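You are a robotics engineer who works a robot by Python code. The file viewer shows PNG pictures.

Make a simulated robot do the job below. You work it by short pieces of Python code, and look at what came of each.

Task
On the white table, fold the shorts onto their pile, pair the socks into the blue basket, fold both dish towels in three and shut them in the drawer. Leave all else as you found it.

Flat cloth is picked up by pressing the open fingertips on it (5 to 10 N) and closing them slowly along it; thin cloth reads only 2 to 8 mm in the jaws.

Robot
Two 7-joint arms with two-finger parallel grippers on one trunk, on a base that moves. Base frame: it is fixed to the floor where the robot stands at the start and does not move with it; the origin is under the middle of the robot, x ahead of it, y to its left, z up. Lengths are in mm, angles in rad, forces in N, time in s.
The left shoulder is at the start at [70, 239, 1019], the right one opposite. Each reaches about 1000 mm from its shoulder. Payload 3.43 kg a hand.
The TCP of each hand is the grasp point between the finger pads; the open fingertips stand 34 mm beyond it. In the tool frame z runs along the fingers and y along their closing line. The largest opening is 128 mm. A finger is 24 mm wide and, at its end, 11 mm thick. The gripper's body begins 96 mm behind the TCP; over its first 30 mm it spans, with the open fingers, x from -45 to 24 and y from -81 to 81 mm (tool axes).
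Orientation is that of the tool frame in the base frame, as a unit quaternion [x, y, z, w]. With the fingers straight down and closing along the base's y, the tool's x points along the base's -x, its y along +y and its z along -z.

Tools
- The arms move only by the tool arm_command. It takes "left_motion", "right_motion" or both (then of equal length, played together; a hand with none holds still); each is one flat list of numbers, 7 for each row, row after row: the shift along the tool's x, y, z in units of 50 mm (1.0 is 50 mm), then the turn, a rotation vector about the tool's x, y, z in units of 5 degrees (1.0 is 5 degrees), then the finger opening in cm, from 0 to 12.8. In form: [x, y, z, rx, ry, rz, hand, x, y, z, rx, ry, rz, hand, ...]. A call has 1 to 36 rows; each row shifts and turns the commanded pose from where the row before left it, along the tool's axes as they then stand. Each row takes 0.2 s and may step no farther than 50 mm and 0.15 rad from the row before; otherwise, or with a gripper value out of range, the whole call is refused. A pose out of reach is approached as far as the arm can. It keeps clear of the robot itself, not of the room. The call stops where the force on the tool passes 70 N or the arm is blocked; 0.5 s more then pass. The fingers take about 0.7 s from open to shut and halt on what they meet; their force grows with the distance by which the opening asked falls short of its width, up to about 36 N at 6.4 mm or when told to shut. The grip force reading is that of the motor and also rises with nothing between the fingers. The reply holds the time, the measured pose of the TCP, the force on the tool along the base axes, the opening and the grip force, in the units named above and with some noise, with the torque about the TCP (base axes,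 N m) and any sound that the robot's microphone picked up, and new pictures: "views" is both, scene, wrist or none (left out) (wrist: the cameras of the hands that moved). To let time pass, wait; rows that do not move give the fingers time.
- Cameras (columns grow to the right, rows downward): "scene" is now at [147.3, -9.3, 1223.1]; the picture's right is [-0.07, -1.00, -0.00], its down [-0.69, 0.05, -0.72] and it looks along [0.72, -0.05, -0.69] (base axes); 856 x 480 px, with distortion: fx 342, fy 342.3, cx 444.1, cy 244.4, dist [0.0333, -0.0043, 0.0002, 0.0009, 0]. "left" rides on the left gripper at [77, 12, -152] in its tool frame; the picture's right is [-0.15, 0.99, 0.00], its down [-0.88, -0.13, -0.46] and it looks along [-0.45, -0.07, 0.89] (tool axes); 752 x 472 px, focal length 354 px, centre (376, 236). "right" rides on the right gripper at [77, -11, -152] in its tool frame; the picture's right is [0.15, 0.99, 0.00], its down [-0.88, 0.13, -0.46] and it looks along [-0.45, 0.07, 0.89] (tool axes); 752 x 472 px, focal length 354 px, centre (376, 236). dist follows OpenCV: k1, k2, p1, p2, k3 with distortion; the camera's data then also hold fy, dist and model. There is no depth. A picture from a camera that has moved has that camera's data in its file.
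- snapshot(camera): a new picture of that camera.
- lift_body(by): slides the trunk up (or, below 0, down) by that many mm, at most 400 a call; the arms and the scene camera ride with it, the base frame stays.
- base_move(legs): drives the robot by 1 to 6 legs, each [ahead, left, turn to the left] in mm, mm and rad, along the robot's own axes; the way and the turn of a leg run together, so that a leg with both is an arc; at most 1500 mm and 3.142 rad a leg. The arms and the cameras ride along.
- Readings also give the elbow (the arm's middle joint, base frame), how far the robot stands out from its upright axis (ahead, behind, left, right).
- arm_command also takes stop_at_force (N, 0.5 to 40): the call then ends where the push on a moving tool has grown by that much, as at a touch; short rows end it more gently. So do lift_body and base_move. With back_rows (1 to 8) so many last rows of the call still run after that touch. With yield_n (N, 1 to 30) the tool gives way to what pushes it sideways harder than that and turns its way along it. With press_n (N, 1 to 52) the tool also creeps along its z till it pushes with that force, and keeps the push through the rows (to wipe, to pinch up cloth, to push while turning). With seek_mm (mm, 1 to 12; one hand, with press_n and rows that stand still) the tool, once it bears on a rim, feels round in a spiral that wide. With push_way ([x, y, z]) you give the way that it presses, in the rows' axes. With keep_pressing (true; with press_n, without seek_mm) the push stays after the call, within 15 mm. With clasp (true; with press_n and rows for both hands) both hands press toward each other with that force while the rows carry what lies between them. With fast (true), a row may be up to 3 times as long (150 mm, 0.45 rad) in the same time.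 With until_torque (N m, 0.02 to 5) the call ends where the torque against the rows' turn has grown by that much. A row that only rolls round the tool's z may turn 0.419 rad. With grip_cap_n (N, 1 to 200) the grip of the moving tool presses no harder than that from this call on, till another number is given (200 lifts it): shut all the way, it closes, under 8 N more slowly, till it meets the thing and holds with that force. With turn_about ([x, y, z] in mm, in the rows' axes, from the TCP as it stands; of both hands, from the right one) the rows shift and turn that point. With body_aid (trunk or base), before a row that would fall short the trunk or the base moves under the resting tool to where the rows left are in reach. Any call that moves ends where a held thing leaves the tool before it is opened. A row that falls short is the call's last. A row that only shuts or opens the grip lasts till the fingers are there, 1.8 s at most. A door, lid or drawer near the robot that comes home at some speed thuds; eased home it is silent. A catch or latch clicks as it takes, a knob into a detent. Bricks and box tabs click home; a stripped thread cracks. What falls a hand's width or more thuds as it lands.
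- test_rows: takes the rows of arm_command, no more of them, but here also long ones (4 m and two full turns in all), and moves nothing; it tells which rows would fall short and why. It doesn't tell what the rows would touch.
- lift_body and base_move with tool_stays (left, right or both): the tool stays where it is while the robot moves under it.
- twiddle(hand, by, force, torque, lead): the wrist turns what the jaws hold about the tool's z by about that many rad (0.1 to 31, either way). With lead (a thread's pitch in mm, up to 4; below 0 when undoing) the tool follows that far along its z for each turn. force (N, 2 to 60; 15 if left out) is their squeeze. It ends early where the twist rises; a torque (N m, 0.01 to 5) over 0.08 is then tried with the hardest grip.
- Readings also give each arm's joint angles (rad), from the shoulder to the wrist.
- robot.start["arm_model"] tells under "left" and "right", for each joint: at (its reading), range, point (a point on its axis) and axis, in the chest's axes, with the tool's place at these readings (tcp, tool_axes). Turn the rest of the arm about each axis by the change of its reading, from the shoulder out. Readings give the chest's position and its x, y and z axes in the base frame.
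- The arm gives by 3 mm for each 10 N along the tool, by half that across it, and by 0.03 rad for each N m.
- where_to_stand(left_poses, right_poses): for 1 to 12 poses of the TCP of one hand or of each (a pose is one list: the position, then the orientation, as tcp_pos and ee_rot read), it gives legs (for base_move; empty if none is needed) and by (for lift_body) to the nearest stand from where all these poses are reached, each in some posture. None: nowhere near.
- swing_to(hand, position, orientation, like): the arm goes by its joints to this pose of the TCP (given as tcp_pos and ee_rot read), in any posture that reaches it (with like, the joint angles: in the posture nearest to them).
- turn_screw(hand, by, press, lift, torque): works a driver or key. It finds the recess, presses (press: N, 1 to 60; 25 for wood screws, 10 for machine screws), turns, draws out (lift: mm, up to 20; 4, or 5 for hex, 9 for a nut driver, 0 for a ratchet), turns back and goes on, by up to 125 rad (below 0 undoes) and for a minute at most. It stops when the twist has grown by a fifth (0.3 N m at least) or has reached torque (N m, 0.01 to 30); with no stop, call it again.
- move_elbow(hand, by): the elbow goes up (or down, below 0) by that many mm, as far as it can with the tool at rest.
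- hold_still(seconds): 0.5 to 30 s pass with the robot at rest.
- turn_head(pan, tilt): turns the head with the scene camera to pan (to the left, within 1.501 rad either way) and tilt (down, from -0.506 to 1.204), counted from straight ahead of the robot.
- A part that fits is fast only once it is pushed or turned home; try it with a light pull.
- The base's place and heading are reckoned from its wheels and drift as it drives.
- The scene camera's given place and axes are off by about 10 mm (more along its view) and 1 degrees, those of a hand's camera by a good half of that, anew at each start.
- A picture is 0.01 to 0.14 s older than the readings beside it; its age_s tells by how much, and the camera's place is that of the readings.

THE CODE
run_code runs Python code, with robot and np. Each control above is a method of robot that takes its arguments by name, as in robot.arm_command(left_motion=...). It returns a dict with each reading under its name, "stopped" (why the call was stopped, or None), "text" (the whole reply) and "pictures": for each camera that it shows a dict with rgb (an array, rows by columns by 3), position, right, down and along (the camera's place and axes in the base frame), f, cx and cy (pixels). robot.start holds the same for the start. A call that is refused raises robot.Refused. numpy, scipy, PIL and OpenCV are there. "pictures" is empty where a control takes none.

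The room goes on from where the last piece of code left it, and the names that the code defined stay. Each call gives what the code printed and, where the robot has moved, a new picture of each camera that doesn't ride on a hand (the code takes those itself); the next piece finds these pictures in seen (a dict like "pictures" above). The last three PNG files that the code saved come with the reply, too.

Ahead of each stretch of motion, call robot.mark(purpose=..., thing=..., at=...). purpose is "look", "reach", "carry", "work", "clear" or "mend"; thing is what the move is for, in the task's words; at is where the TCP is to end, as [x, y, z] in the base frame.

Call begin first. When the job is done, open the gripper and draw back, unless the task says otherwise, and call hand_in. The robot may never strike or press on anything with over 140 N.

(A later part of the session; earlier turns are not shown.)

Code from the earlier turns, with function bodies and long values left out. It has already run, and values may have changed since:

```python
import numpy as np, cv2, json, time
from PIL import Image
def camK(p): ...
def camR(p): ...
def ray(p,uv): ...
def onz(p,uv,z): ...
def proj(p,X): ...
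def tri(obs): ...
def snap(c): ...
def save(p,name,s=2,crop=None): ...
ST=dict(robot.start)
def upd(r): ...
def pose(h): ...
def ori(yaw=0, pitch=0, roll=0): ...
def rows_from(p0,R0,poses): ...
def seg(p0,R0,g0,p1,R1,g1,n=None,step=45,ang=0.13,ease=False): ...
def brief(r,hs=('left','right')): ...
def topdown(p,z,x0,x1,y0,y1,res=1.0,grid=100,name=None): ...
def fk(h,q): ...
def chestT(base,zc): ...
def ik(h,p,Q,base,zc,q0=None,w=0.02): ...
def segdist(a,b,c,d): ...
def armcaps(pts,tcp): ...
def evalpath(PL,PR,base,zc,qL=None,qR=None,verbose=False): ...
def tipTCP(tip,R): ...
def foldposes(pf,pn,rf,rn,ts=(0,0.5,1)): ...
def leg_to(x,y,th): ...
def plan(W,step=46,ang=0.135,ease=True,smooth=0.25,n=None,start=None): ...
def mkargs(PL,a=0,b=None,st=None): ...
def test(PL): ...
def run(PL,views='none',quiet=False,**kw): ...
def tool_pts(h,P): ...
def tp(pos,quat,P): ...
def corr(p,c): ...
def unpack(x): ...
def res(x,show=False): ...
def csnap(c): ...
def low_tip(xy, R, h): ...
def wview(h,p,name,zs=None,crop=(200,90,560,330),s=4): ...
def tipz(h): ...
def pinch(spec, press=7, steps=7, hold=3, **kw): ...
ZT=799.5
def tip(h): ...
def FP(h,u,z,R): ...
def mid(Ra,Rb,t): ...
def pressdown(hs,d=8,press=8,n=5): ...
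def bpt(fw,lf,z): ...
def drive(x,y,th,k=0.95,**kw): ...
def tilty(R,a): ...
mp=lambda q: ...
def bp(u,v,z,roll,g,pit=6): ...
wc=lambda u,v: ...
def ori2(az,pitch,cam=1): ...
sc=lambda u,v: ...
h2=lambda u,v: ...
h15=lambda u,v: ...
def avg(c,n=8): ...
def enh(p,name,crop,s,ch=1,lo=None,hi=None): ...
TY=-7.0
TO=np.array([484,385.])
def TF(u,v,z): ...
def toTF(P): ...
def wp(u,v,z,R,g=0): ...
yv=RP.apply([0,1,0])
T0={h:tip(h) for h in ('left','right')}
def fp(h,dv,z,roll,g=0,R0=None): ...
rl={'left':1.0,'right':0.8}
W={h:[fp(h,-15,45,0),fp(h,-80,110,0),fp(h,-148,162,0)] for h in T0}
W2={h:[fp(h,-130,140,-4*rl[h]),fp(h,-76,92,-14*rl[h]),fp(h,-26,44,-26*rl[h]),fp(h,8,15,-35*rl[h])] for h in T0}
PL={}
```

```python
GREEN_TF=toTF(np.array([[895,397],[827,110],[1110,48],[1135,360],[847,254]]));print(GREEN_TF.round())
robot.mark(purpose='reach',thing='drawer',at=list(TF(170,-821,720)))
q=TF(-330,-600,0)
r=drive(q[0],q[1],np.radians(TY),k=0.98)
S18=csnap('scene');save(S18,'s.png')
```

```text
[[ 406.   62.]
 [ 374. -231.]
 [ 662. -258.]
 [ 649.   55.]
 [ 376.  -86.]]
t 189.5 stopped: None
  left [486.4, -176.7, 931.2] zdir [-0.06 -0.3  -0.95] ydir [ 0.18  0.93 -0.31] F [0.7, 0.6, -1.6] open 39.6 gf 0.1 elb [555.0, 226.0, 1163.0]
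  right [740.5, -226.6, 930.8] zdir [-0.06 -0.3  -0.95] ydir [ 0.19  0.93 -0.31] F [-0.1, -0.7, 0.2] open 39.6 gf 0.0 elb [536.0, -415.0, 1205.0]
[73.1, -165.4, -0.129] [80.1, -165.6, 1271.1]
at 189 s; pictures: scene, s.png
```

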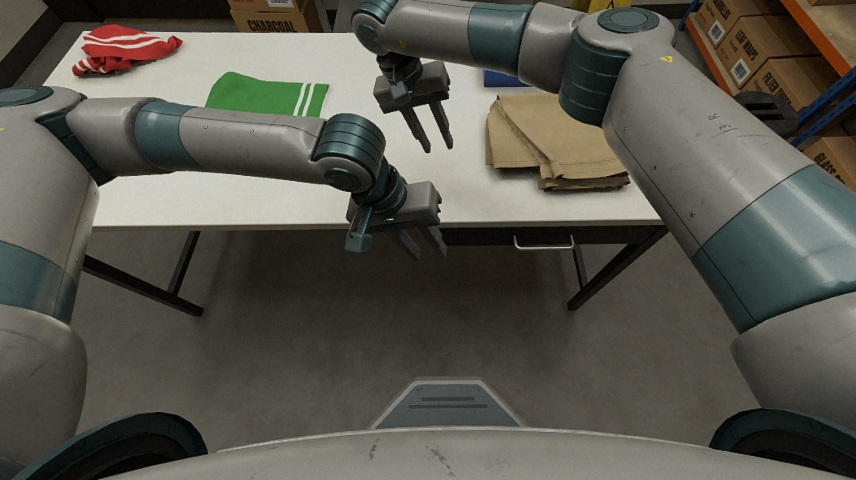

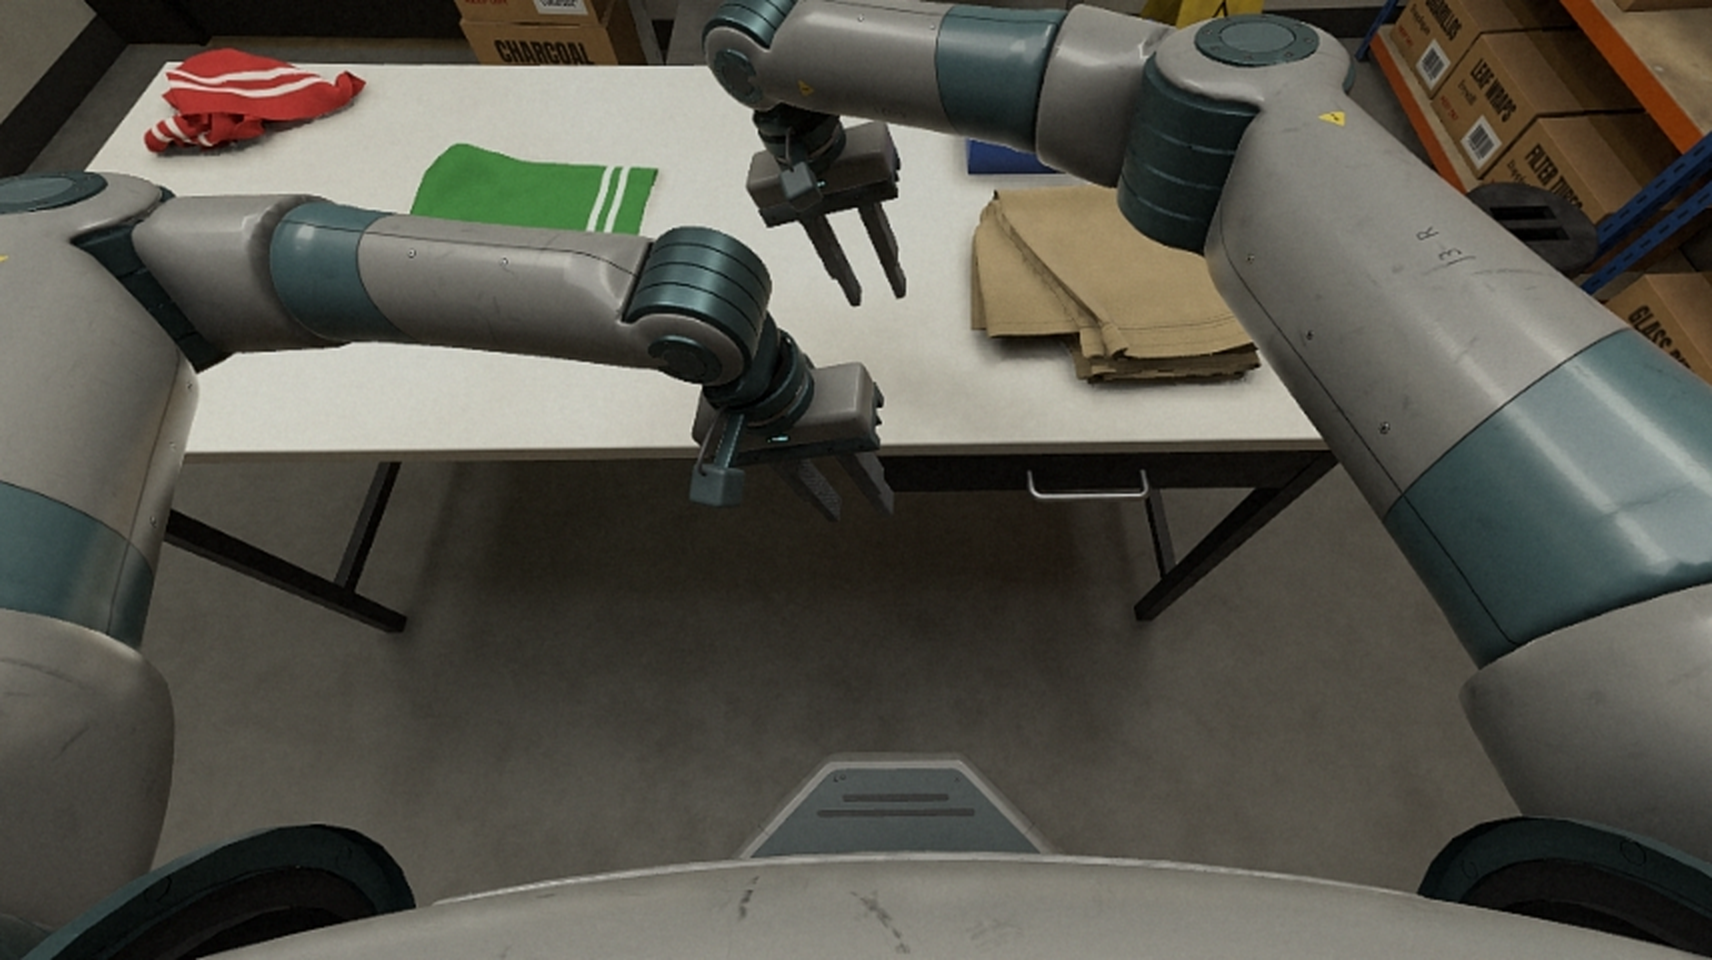

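```python
E=onz(S18,np.array([(200,452),(1320,438)])/2,799.5);print(E.round(),np.degrees(np.arctan2(*(E[0]-E[1])[:2])))
Hb=onz(S18,np.array([(1040,496),(1138,496)])/2,712);print(Hb.round(1))
print(onz(S18,np.array([(1031,472),(1143,471)])/2,712).round(1))
DY=-np.degrees(np.arctan2(*(E[0]-E[1])[:2]))
du=np.array([np.cos(np.radians(DY)),np.sin(np.radians(DY)),0]);dv=np.array([-du[1],du[0],0])
H=Hb.mean(0)
RH=ori2(DY,70,1);d=RH.apply([0,0,1])
R0_=pose('right')[1]
W={'right':[(tipTCP(H+du*10+dv*20+[0,0,200],mid(R0_,RH,.45)),mid(R0_,RH,.45),40),(tipTCP(H-du*85+[0,0,90],mid(R0_,RH,.85)),mid(R0_,RH,.85),40),(tipTCP(H-d*50,RH),RH,40)]}
W2={'right':[(tipTCP(H+d*14,RH),RH,40),(tipTCP(H+d*14-du*350,RH),RH,40)]}
test(plan({'right':W['right']+W2['right']}))
PLt=plan({'right':W['right']+W2['right']})
evalpath([pose('left')]*30,[(a,b) for a,b,c in PLt['right'][::3]],ST['robot x, y, heading'],1271,verbose=True)
```

```text
[[ 700.  516.  800.]
 [ 547. -707.  800.]] 7.11560281985984
[[ 560.3 -410.5  712. ]
 [ 543.9 -528.1  712. ]]
[[ 594.6 -407.5  712. ]
 [ 576.7 -544.8  712. ]]
test(26 rows): right hand would fall short: row 10, 11, 12, 13, 14, 15, 16, 17, 19, 20, 21, 22, 23, 24, 25, 26 (row 10: joint 4, 5 at its end (1 is at the shoulder); short by 7.0 mm and 0.035 rad; another posture of the arm reaches the last pose; with body_aid the robot looks for a place from which the rows are in reach)
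0 0 230 [ 1.28  0.59 -1.61  2.27  1.25 -1.27  1.62] [ 553.  229. 1163.] [ 1.41  0.04 -1.62  1.18 -1.81  1.7  -1.87] [ 531. -448. 1202.]
0 0 223 [ 1.28  0.59 -1.61  2.27  1.25 -1.27  1.62] [ 553.  229. 1163.] [ 1.32  0.48 -1.52  1.87 -2.01  1.61 -1.38] [ 467. -626. 1176.]
0 0 266 [ 1.28  0.59 -1.61  2.27  1.25 -1.27  1.62] [ 553.  229. 1163.] [ 1.15  0.87 -1.46  2.32 -2.32  1.48 -1.07] [ 344. -749. 1155.]
0 4 280 [ 1.28  0.59 -1.61  2.27  1.25 -1.27  1.62] [ 553.  229. 1163.] [ 0.11  0.74 -0.52  2.47 -2.82  1.49 -1.33] [ 137. -693.  950.]
0 0 298 [ 1.28  0.59 -1.61  2.27  1.25 -1.27  1.62] [ 553.  229. 1163.] [-0.47 -0.12  0.18  2.42 -2.82  1.03 -2.19] [ -47. -346.  877.]
0 0 326 [ 1.28  0.59 -1.61  2.27  1.25 -1.27  1.62] [ 553.  229. 1163.] [-0.5  -0.14  0.14  2.03 -2.64  0.35 -2.18] [ -58. -332.  884.]
0 0 342 [ 1.28  0.59 -1.61  2.27  1.25 -1.27  1.62] [ 553.  229. 1163.] [-0.52 -0.09  0.1   1.94 -2.6   0.23 -2.18] [ -68. -350.  885.]
0 0 371 [ 1.28  0.59 -1.61  2.27  1.25 -1.27  1.62] [ 553.  229. 1163.] [-0.82  0.03 -0.02  2.01 -2.56 -0.04 -2.13] [-181. -384.  956.]
0 0 431 [ 1.28  0.59 -1.61  2.27  1.25 -1.27  1.62] [ 553.  229. 1163.] [-1.07  0.15 -0.13  1.95 -2.61 -0.39 -2.04] [-252. -424. 1039.]
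at 189 s; pictures: scene
```

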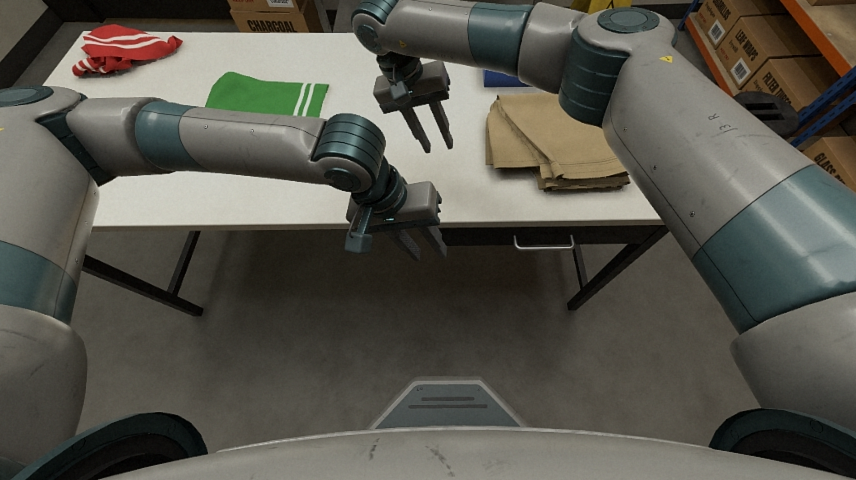

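```python
for pit in (30,38,22):
    RH=ori2(DY,pit,1);d=RH.apply([0,0,1])
    W={'right':[(tipTCP(H+du*30+dv*40+[0,0,190],mid(R0_,RH,.7)),mid(R0_,RH,.7),30),(tipTCP(H-d*100-du*0,RH),RH,24),(tipTCP(H-d*40,RH),RH,24)]}
    W2={'right':[(tipTCP(H+d*14,RH),RH,24),(tipTCP(H+d*14-du*350,RH),RH,24)]}
    PLt=plan({'right':W['right']+W2['right']});test(PLt)
    evalpath([pose('left')]*30,[(a,b) for a,b,c in PLt['right'][::4]],ST['robot x, y, heading'],1271,verbose=True)
```

```text
test(24 rows): right hand would fall short: row 15, 16, 17, 18, 19, 20, 21, 22, 23, 24 (row 15: joint 5 at its end (1 is at the shoulder); short by 27.0 mm and 0.0 rad; another posture of the arm reaches the last pose; with body_aid the robot looks for a place from which the rows are in reach)
0 0 231 [ 1.28  0.59 -1.61  2.27  1.25 -1.27  1.62] [ 553.  229. 1163.] [ 1.41  0.01 -1.62  1.11 -1.8   1.71 -1.89] [ 532. -435. 1202.]
0 0 228 [ 1.28  0.59 -1.61  2.27  1.25 -1.27  1.62] [ 553.  229. 1163.] [ 1.31  0.42 -1.5   1.74 -1.94  1.65 -1.23] [ 479. -604. 1173.]
0 0 260 [ 1.28  0.59 -1.61  2.27  1.25 -1.27  1.62] [ 553.  229. 1163.] [ 1.15  0.77 -1.4   2.18 -2.18  1.58 -0.71] [ 375. -721. 1144.]
0 0 279 [ 1.28  0.59 -1.61  2.27  1.25 -1.27  1.62] [ 553.  229. 1163.] [ 0.73  0.93 -1.41  2.35 -2.79  1.45 -0.16] [ 257. -757. 1067.]
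0 13 288 [ 1.28  0.59 -1.61  2.27  1.25 -1.27  1.62] [ 553.  229. 1163.] [ 0.76  0.9  -1.6   2.14 -2.82  1.24 -0.08] [ 268. -747. 1059.]
0 11 373 [ 1.28  0.59 -1.61  2.27  1.25 -1.27  1.62] [ 553.  229. 1163.] [-0.67 -0.36  0.38  2.39 -2.82  1.2  -2.16] [ -98. -242.  935.]
test(24 rows): right hand would fall short: row 13, 14, 15, 16, 17, 18, 19, 20, 21, 22, 23, 24 (row 13: joint 5 at its end (1 is at the shoulder); short by 32.0 mm and 0.122 rad; another posture of the arm reaches the last pose; with body_aid the robot looks for a place from which the rows are in reach)
0 0 230 [ 1.28  0.59 -1.61  2.27  1.25 -1.27  1.62] [ 553.  229. 1163.] [ 1.41  0.01 -1.62  1.12 -1.8   1.71 -1.88] [ 532. -436. 1202.]
0 0 225 [ 1.28  0.59 -1.61  2.27  1.25 -1.27  1.62] [ 553.  229. 1163.] [ 1.3   0.44 -1.49  1.79 -1.99  1.63 -1.22] [ 474. -610. 1168.]
0 0 258 [ 1.28  0.59 -1.61  2.27  1.25 -1.27  1.62] [ 553.  229. 1163.] [ 1.11  0.79 -1.39  2.23 -2.29  1.56 -0.71] [ 363. -726. 1133.]
0 15 280 [ 1.28  0.59 -1.61  2.27  1.25 -1.27  1.62] [ 553.  229. 1163.] [ 0.79  0.95 -1.49  2.38 -2.82  1.42 -0.13] [ 262. -763. 1082.]
0 18 328 [ 1.28  0.59 -1.61  2.27  1.25 -1.27  1.62] [ 553.  229. 1163.] [-0.26 -0.36  0.46  2.13 -2.82  1.18 -2.25] [  54. -264.  872.]
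0 2 373 [ 1.28  0.59 -1.61  2.27  1.25 -1.27  1.62] [ 553.  229. 1163.] [-0.75 -0.36  0.31  2.36 -2.82  0.97 -2.16] [-121. -237.  953.]
test(24 rows): right hand would fall short: row 18, 19, 20, 21, 22, 23, 24 (row 18: joint 5 at its end (1 is at the shoulder); short by 8.0 mm and 0.0 rad; another posture of the arm reaches the last pose; with body_aid the robot looks for a place from which the rows are in reach)
0 0 231 [ 1.28  0.59 -1.61  2.27  1.25 -1.27  1.62] [ 553.  229. 1163.] [ 1.41  0.   -1.62  1.1  -1.8   1.72 -1.89] [ 532. -433. 1202.]
0 0 230 [ 1.28  0.59 -1.61  2.27  1.25 -1.27  1.62] [ 553.  229. 1163.] [ 1.33  0.4  -1.51  1.7  -1.89  1.67 -1.24] [ 483. -597. 1177.]
0 0 263 [ 1.28  0.59 -1.61  2.27  1.25 -1.27  1.62] [ 553.  229. 1163.] [ 1.19  0.75 -1.41  2.11 -2.07  1.59 -0.72] [ 386. -715. 1153.]
0 0 280 [ 1.28  0.59 -1.61  2.27  1.25 -1.27  1.62] [ 553.  229. 1163.] [ 0.83  0.91 -1.41  2.27 -2.56  1.44 -0.21] [ 281. -754. 1083.]
0 0 286 [ 1.28  0.59 -1.61  2.27  1.25 -1.27  1.62] [ 553.  229. 1163.] [ 0.66  0.89 -1.49  2.14 -2.78  1.29 -0.16] [ 251. -743. 1041.]
0 20 373 [ 1.28  0.59 -1.61  2.27  1.25 -1.27  1.62] [ 553.  229. 1163.] [-0.59 -0.36  0.46  2.41 -2.82  1.41 -2.17] [ -72. -247.  917.]
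at 189 s; pictures: scene
```

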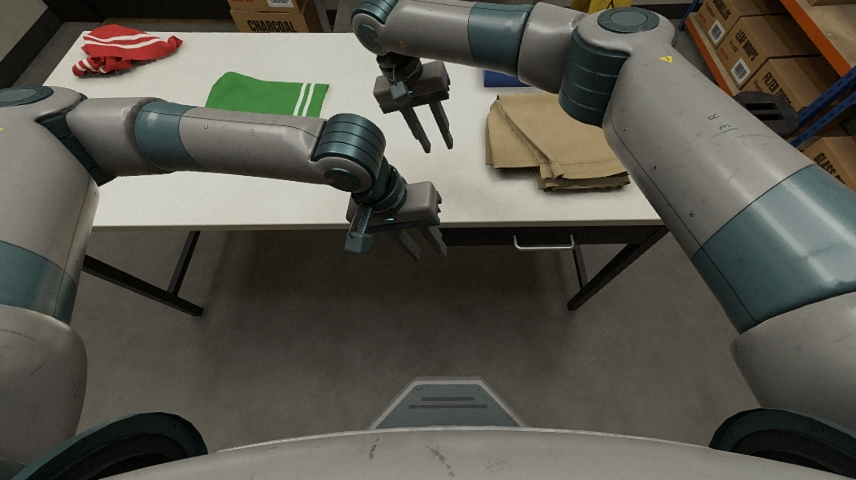

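```python
for p1,p2,off in ((8,0,0),(4,-5,0),(8,0,30),(8,0,-30)):
    RH=ori2(DY,22,1);d=RH.apply([0,0,1]);Hh=H+dv*off
    W={'right':[(tipTCP(Hh+du*30+dv*40+[0,0,190],mid(R0_,RH,.7)),mid(R0_,RH,.7),30),(tipTCP(Hh-d*110-du*0,RH),RH,24),(tipTCP(Hh-d*40,RH),RH,24)]}
    def hp(pull,pit):
        R=ori2(DY,pit,1);return (tipTCP(Hh+R.apply([0,0,14])-du*pull,R),R,24)
    W2={'right':[hp(0,22),hp(130,p1),hp(360,p2)]}
    PLt=plan({'right':W['right']+W2['right']});print(p1,p2,off);test(PLt)
```

```text
8 0 0
test(24 rows): every row is in reach
4 -5 0
test(24 rows): every row is in reach
8 0 30
test(24 rows): every row is in reach
8 0 -30
test(24 rows): every row is in reach
at 189 s; pictures: scene
```

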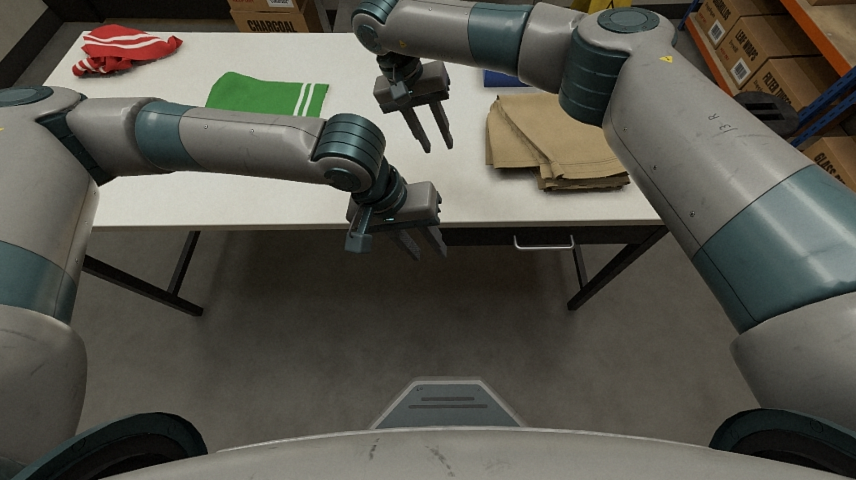

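```python
RH=ori2(DY,18,1);d=RH.apply([0,0,1])
W={'right':[(tipTCP(H+du*30+dv*40+[0,0,195],mid(R0_,RH,.7)),mid(R0_,RH,.7),30),(tipTCP(H-d*115,RH),RH,24),(tipTCP(H-d*35,RH),RH,24)]}
PL=plan(W,smooth=0.15)
if test(PL):
    r=run(PL)
    R10=csnap('right');S19=csnap('scene')
    im=cv2.resize(R10['rgb'],None,fx=2,fy=2,interpolation=cv2.INTER_CUBIC)
    for q in proj(R10,[Hb[0],H,Hb[1]]): cv2.circle(im,(int(q[0]*2),int(q[1]*2)),5,(255,0,0),1)
    Image.fromarray(np.clip((im/255.)**0.6*255,0,255).astype(np.uint8)).save('r.png')
```

```text
test(15 rows): every row is in reach
t 193.9 stopped: None
  right [531.4, -467.1, 777.6] zdir [ 0.31 -0.03 -0.95] ydir [ 0.94 -0.11  0.31] F [1.2, 0.8, 1.0] open 25.2 gf 0.1 elb [299.0, -749.0, 1079.0]
at 194 s; pictures: scene, r.png
```

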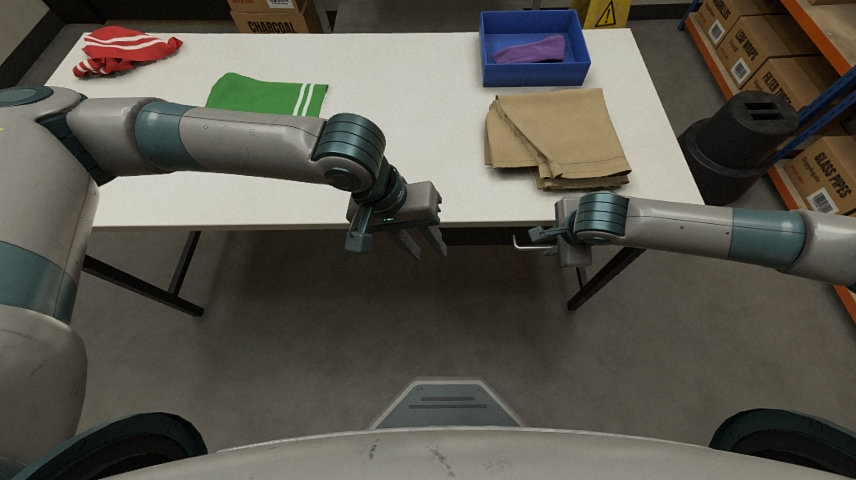

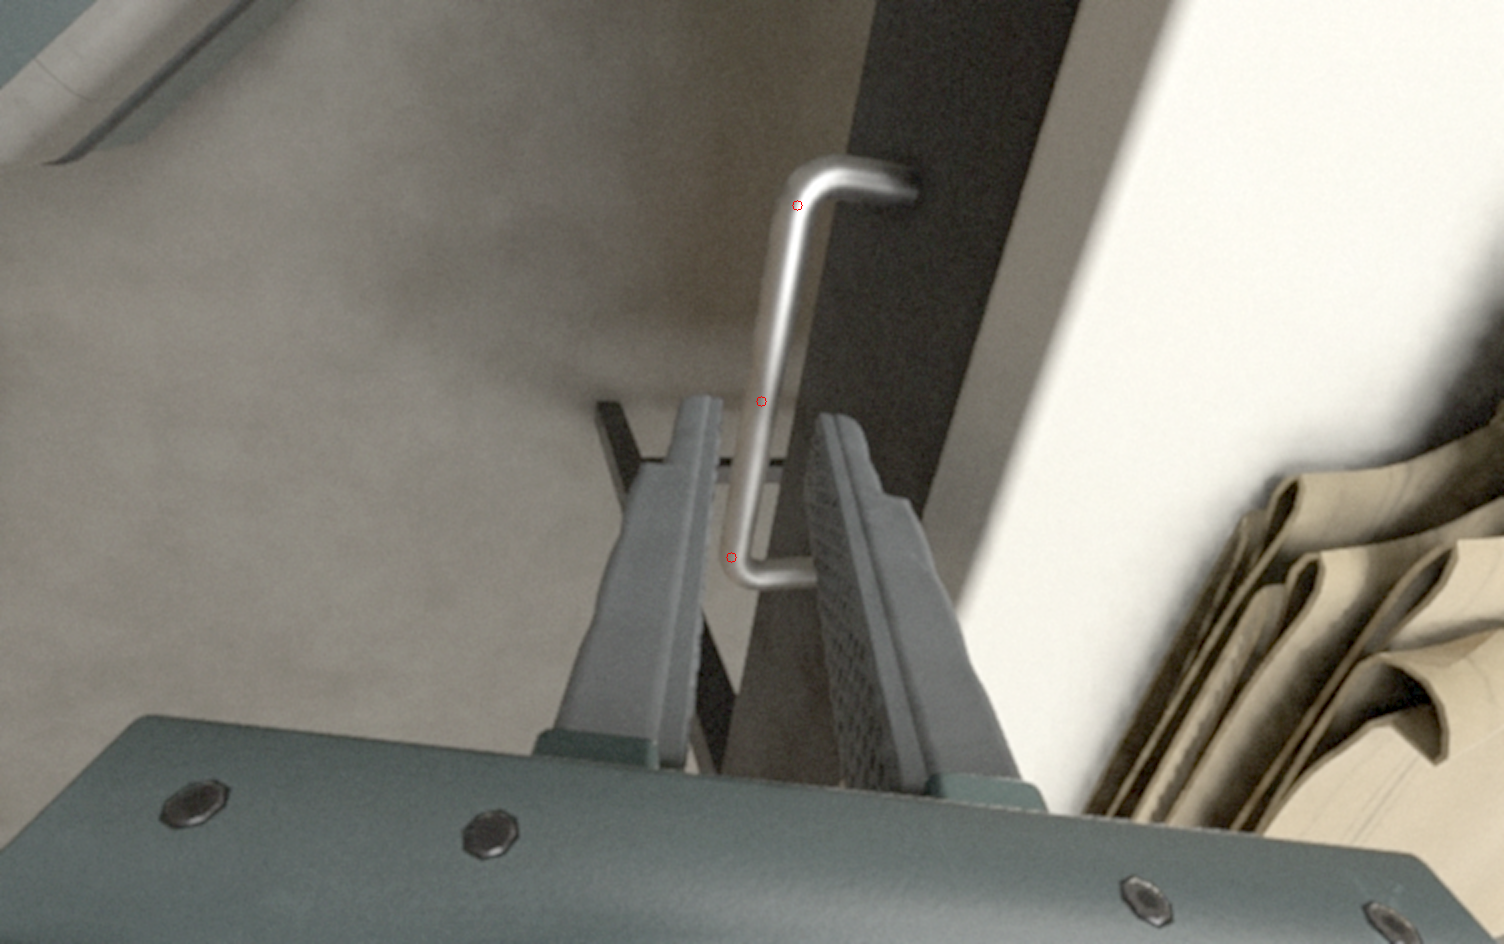

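```python
p,R=pose('right')
L=seg(p,R,24,tipTCP(H+d*14,RH),RH,23,n=3)
r=run({'right':L})
p,R=pose('right')
r=run({'right':[(p,R,12),(p,R,0),(p,R,0)]},grip_cap_n=18)
robot.mark(purpose='work',thing='drawer',at=list(tipTCP(H+d*14-du*340,RH)))
p,R=pose('right')
r=run({'right':seg(p,R,0,p-du*30,R,0,n=3)},stop_at_force=35)
save(csnap('right'),'r.png',1.5)
```

```text
t 195.1 stopped: None
  right [546.0, -468.8, 730.6] zdir [ 0.31 -0.04 -0.95] ydir [ 0.94 -0.12  0.31] F [0.2, 1.0, 1.4] open 22.2 gf 0.2 elb [305.0, -734.0, 1061.0]
t 196.3 stopped: None
  right [547.1, -468.5, 731.1] zdir [ 0.31 -0.04 -0.95] ydir [ 0.94 -0.11  0.31] F [2.9, 0.4, 1.4] open 11.8 gf 16.8 elb [305.0, -734.0, 1061.0]
t 198.0 stopped: None
  right [521.3, -465.3, 731.0] zdir [ 0.32 -0.04 -0.95] ydir [ 0.94 -0.11  0.32] F [11.5, -0.3, 1.0] open 11.8 gf 16.0 elb [291.0, -740.0, 1057.0]
at 198 s; pictures: scene, r.png
```

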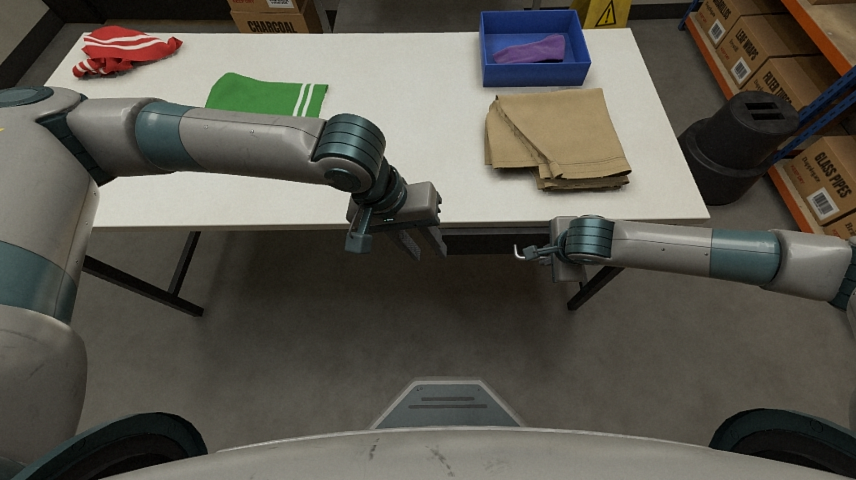

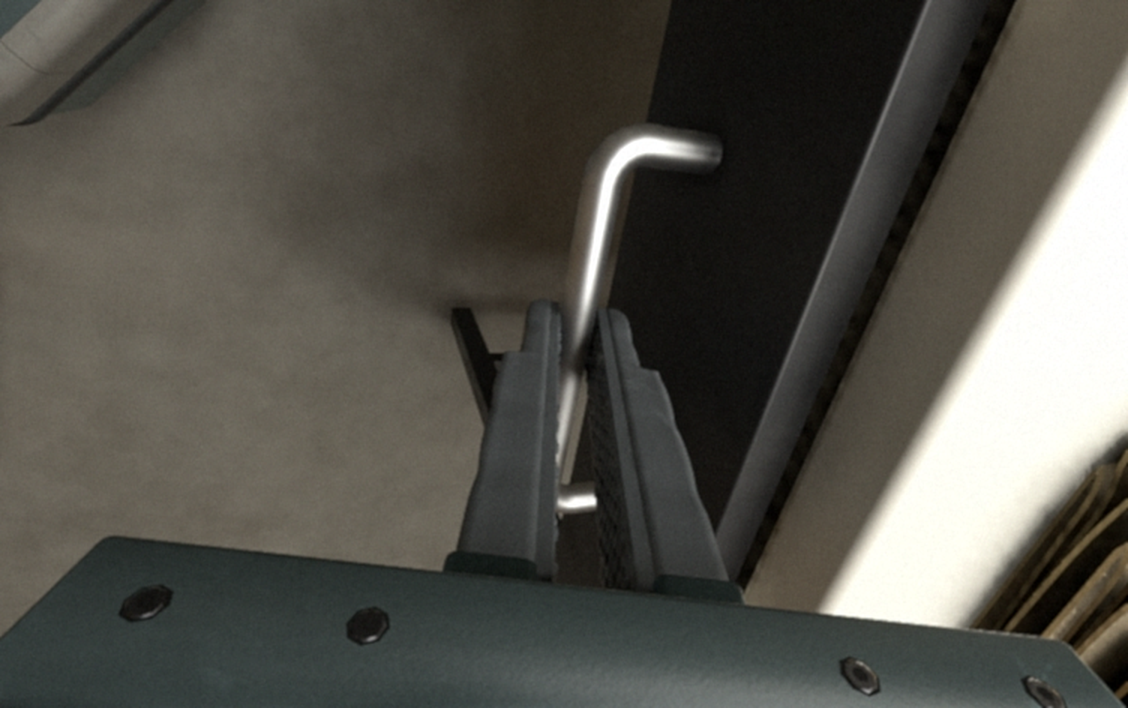

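```python
def hp(pull,pit,g=0):
    R=ori2(DY,pit,1);return (tipTCP(H+R.apply([0,0,14])-du*pull,R),R,g)
PL=plan({'right':[hp(130,8),hp(220,4)]},step=24)
if test(PL):
    r=run(PL)
    S19=csnap('scene');save(np.clip((S19['rgb']/255.)**0.7*255,0,255).astype(np.uint8),'s.png',3.5,(380,150,800,420));save(csnap('right'),'r.png',1.5)
```

```text
test(9 rows): every row is in reach
t 200.3 stopped: None
  right [332.6, -441.8, 733.6] zdir [ 0.08 -0.01 -1.  ] ydir [ 0.99 -0.12  0.08] F [12.0, -3.0, -3.4] open 11.8 gf 16.6 elb [233.0, -758.0, 1044.0]
at 200 s; pictures: scene, s.png, r.png
```

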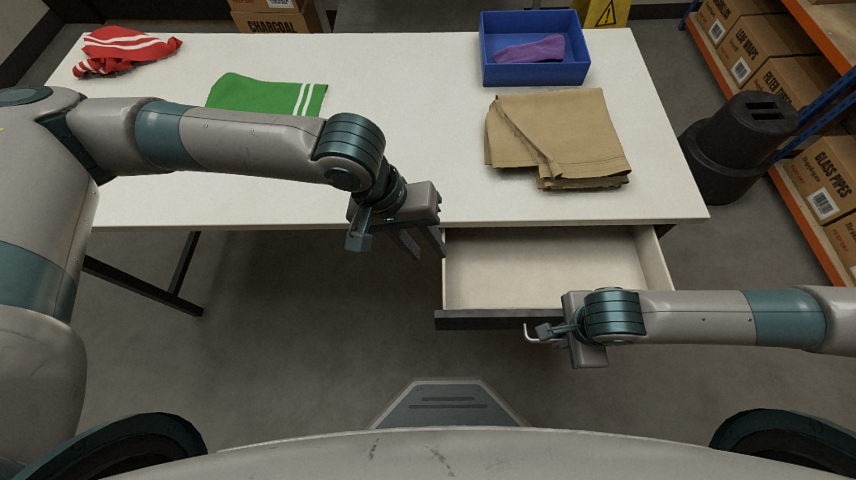

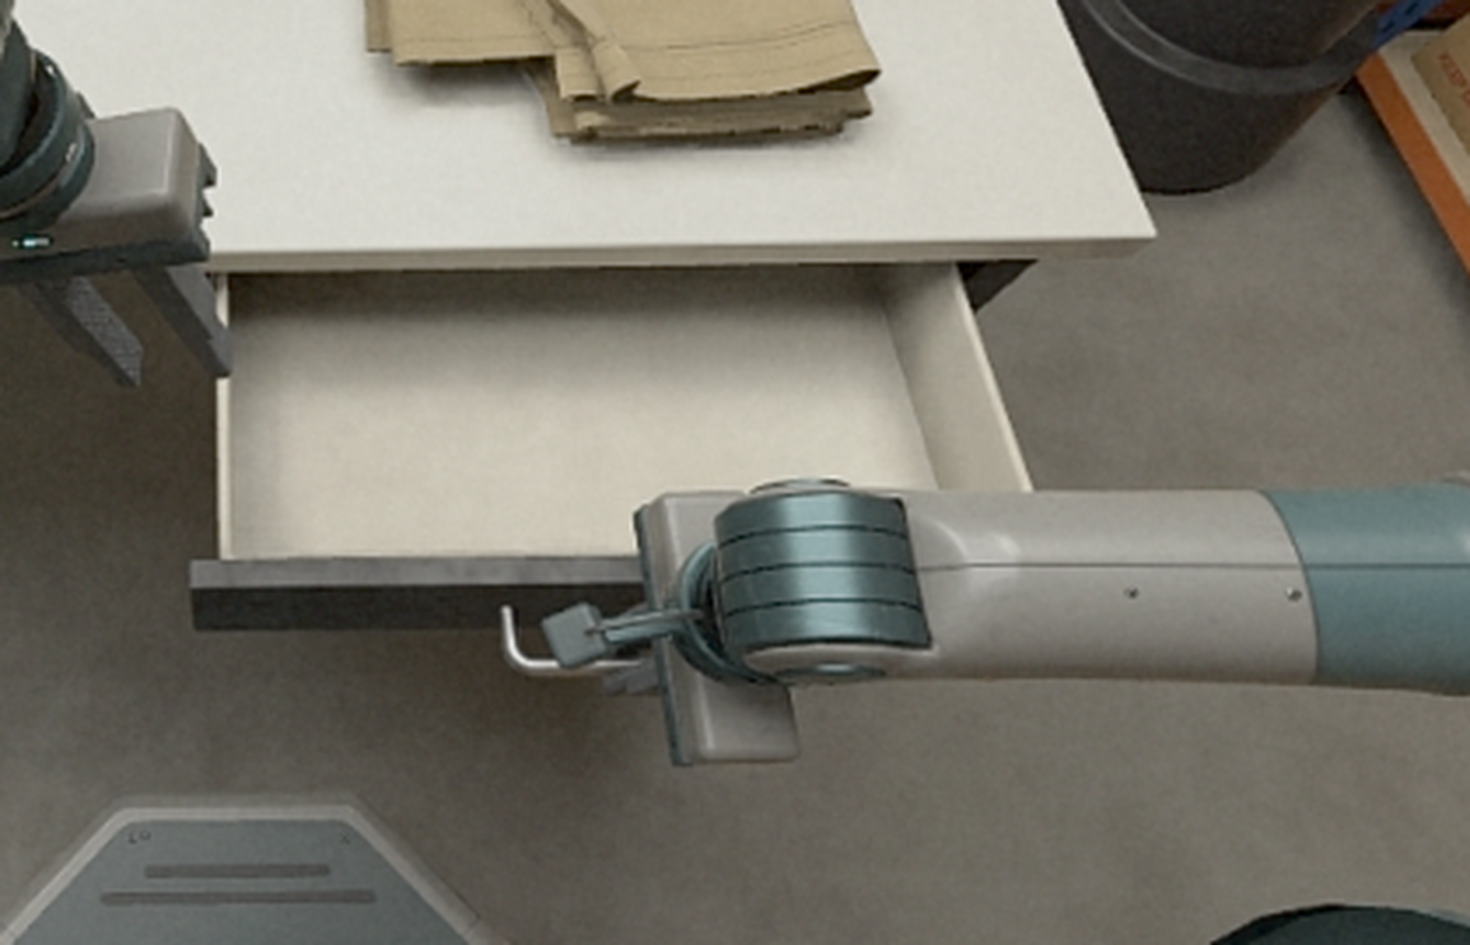

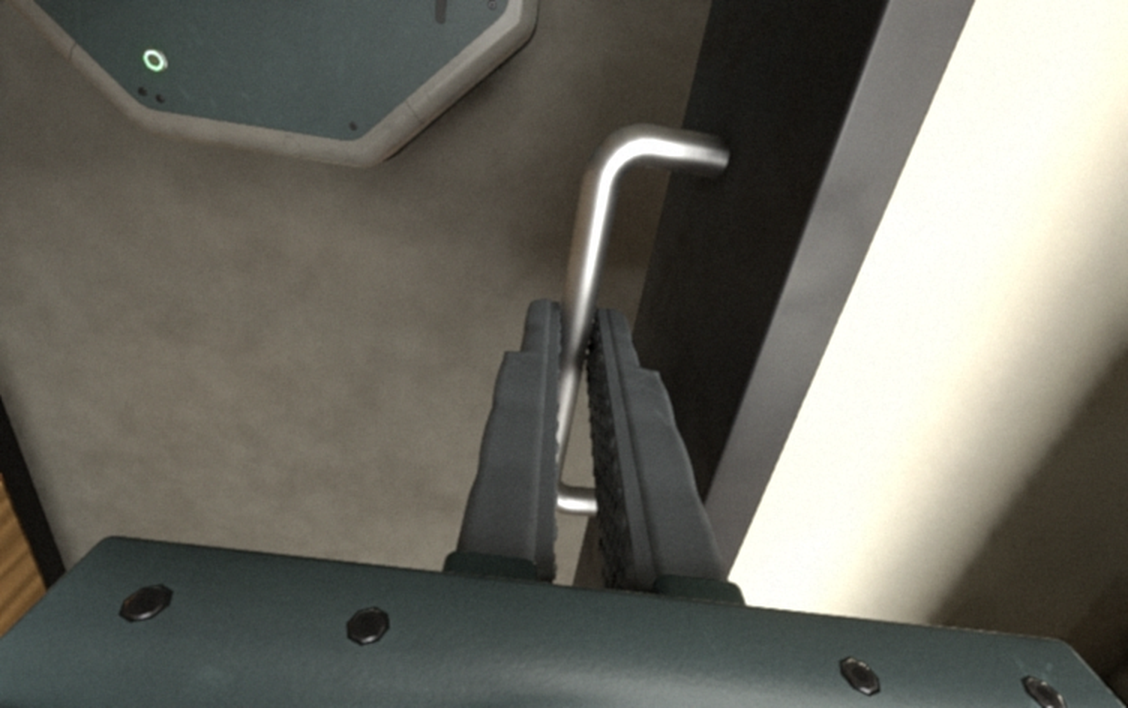

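```python
PL=plan({'right':[hp(355,0)]},step=15,ease=False)
if test(PL):
    r=run(PL,stop_at_force=10)
    print('pull',(H-tool_pts('right',[0,0,20]))@du)
    S19=csnap('scene');save(np.clip((S19['rgb']/255.)**0.7*255,0,255).astype(np.uint8),'s.png',3.5,(380,150,800,420));save(csnap('right'),'r.png',1.5)
```

```text
test(9 rows): every row is in reach
t 206.1 stopped: stopped in row 9 (right hand): the force on the tool changed by as much as was asked; the commanded pose now lies on the row's line, as far along as the tool got
  right [216.6, -427.3, 734.2] zdir [ 0. -0. -1.] ydir [ 0.99 -0.12  0.  ] F [3.5, -4.4, 0.2] open 11.8 gf 16.1 elb [188.0, -758.0, 1026.0]
   ["stopped in row 9 (right hand): the force on the tool changed by as much as was asked; the commanded pose now lies on the row's line, as far along as the tool got"]
pull 338.0455950095159
at 206 s; pictures: scene, s.png, r.png
```

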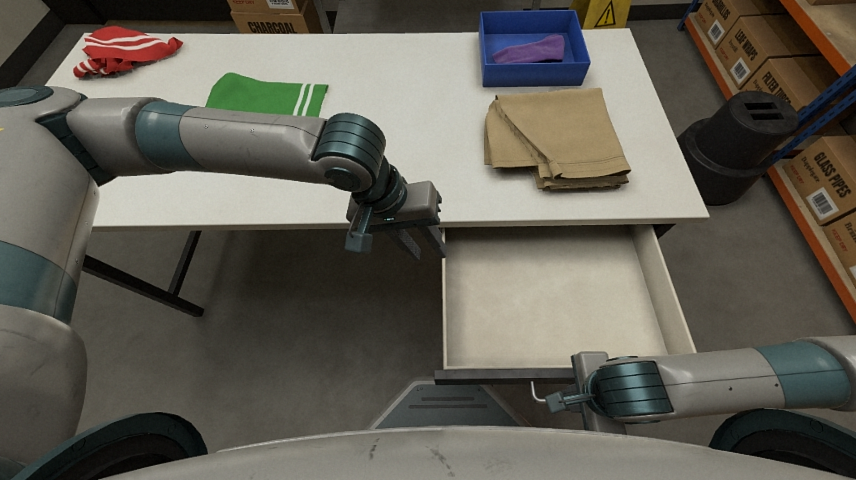

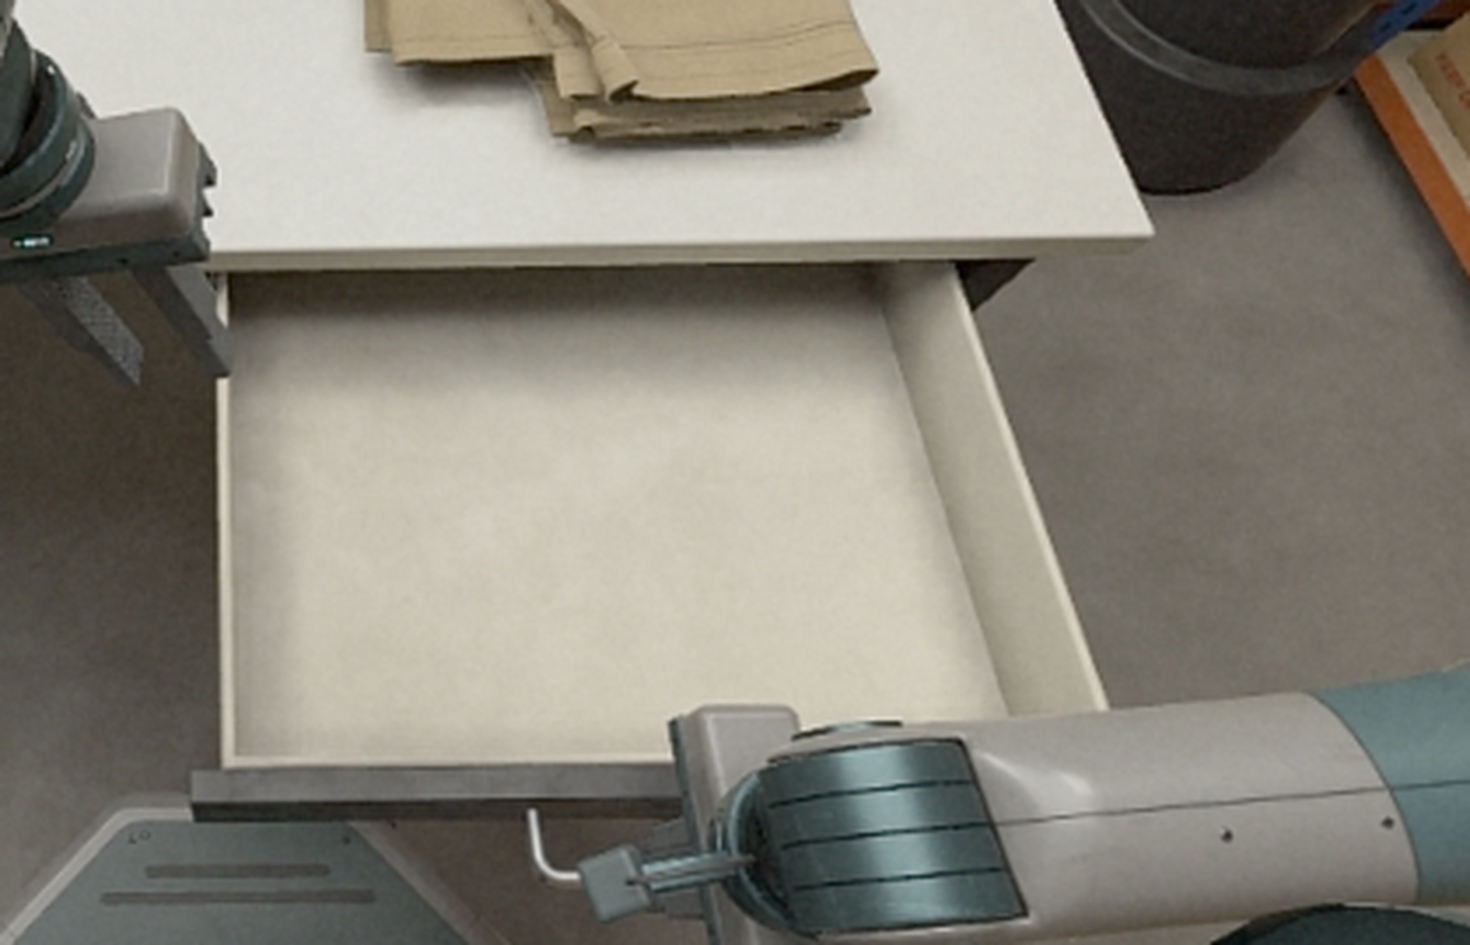

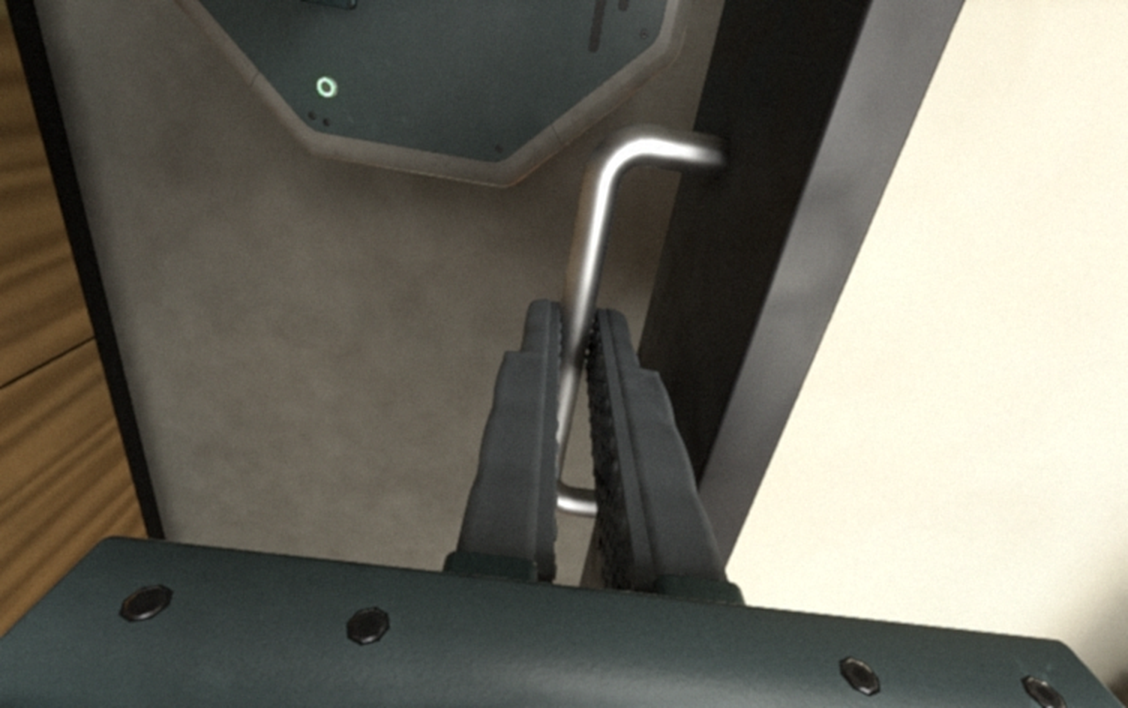

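```python
S20=csnap('scene');save(S20,'s.png',1.6)
```

```text
at 206 s; pictures: s.png
```

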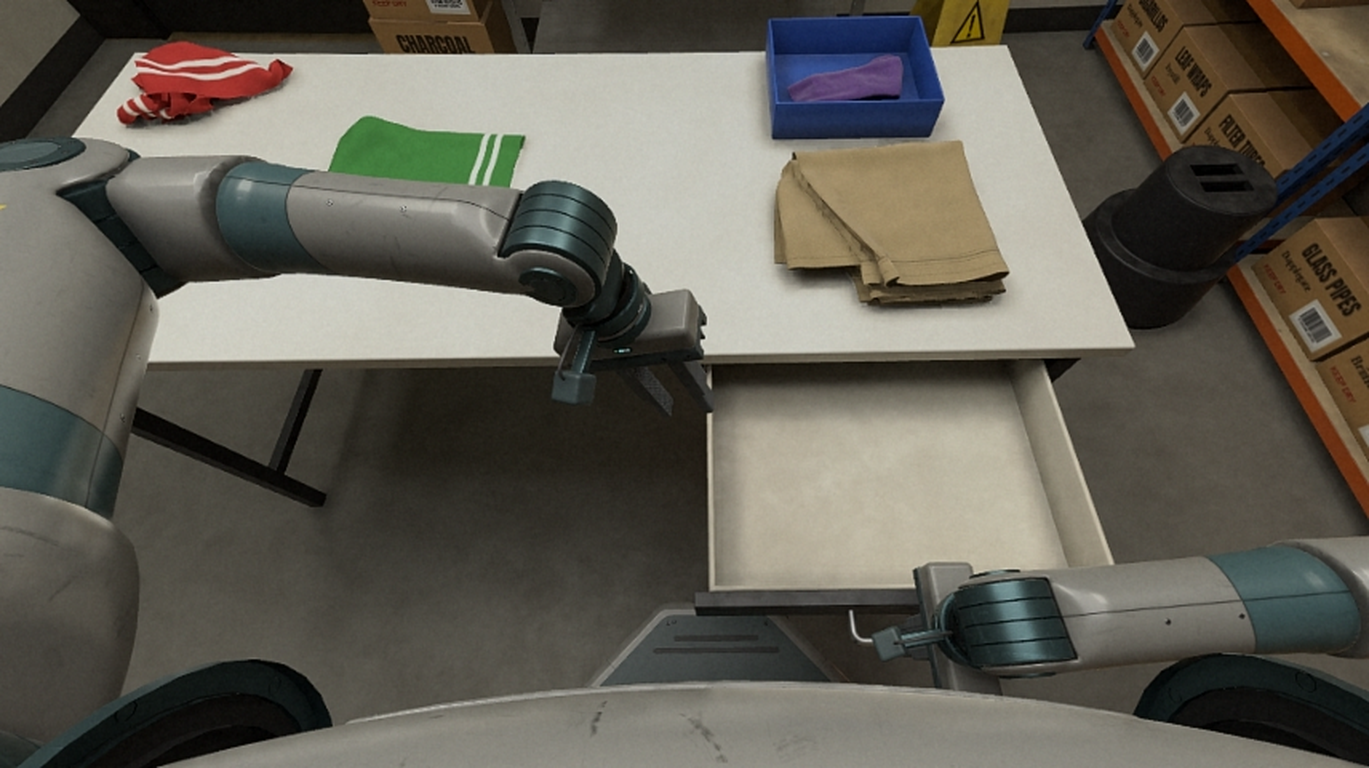

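```python
save(S20,'a.png',4,(420,210,720,410))
for z in (750,760,770):
    print(z,[ (toTF(onz(S20,np.array(q)/1.6,z))).round() for q in [(1043,364),(1108,560),(711,370),(713,585),(900,589)]])
for z in (640,650,660,670,680):
    print(z,[ (toTF(onz(S20,np.array(q)/1.6,z))).round() for q in [(1008,364),(1066,566)]])
print([toTF(onz(S20,np.array(q)/1.6,ZT)).round() for q in [(200,361),(700,355),(1133,347),(1003,45),(140,54)]])
print(toTF([72.6,-165.5]),TY,TO,S20['position'])
```

```text
750 [array([  200., -1090.]), array([  -81., -1084.]), array([ 200., -599.]), array([-105., -596.]), array([-113., -823.])]
760 [array([  194., -1083.]), array([  -82., -1077.]), array([ 194., -598.]), array([-106., -596.]), array([-114., -820.])]
770 [array([  189., -1076.]), array([  -84., -1070.]), array([ 188., -598.]), array([-108., -595.]), array([-115., -817.])]
640 [array([  265., -1108.]), array([  -69., -1099.])]
650 [array([  259., -1102.]), array([  -70., -1092.])]
660 [array([  253., -1096.]), array([  -72., -1086.])]
670 [array([  247., -1089.]), array([  -74., -1080.])]
680 [array([  242., -1083.]), array([  -75., -1074.])]
[array([199., 105.]), array([ 196., -583.]), array([  196., -1185.]), array([  897., -1186.]), array([892., 490.])]
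[-341.24441324 -596.53370436] -7.0 [484. 385.] [ 204.75906583 -178.65070418 1458.96237162]
at 206 s; pictures: a.png
```

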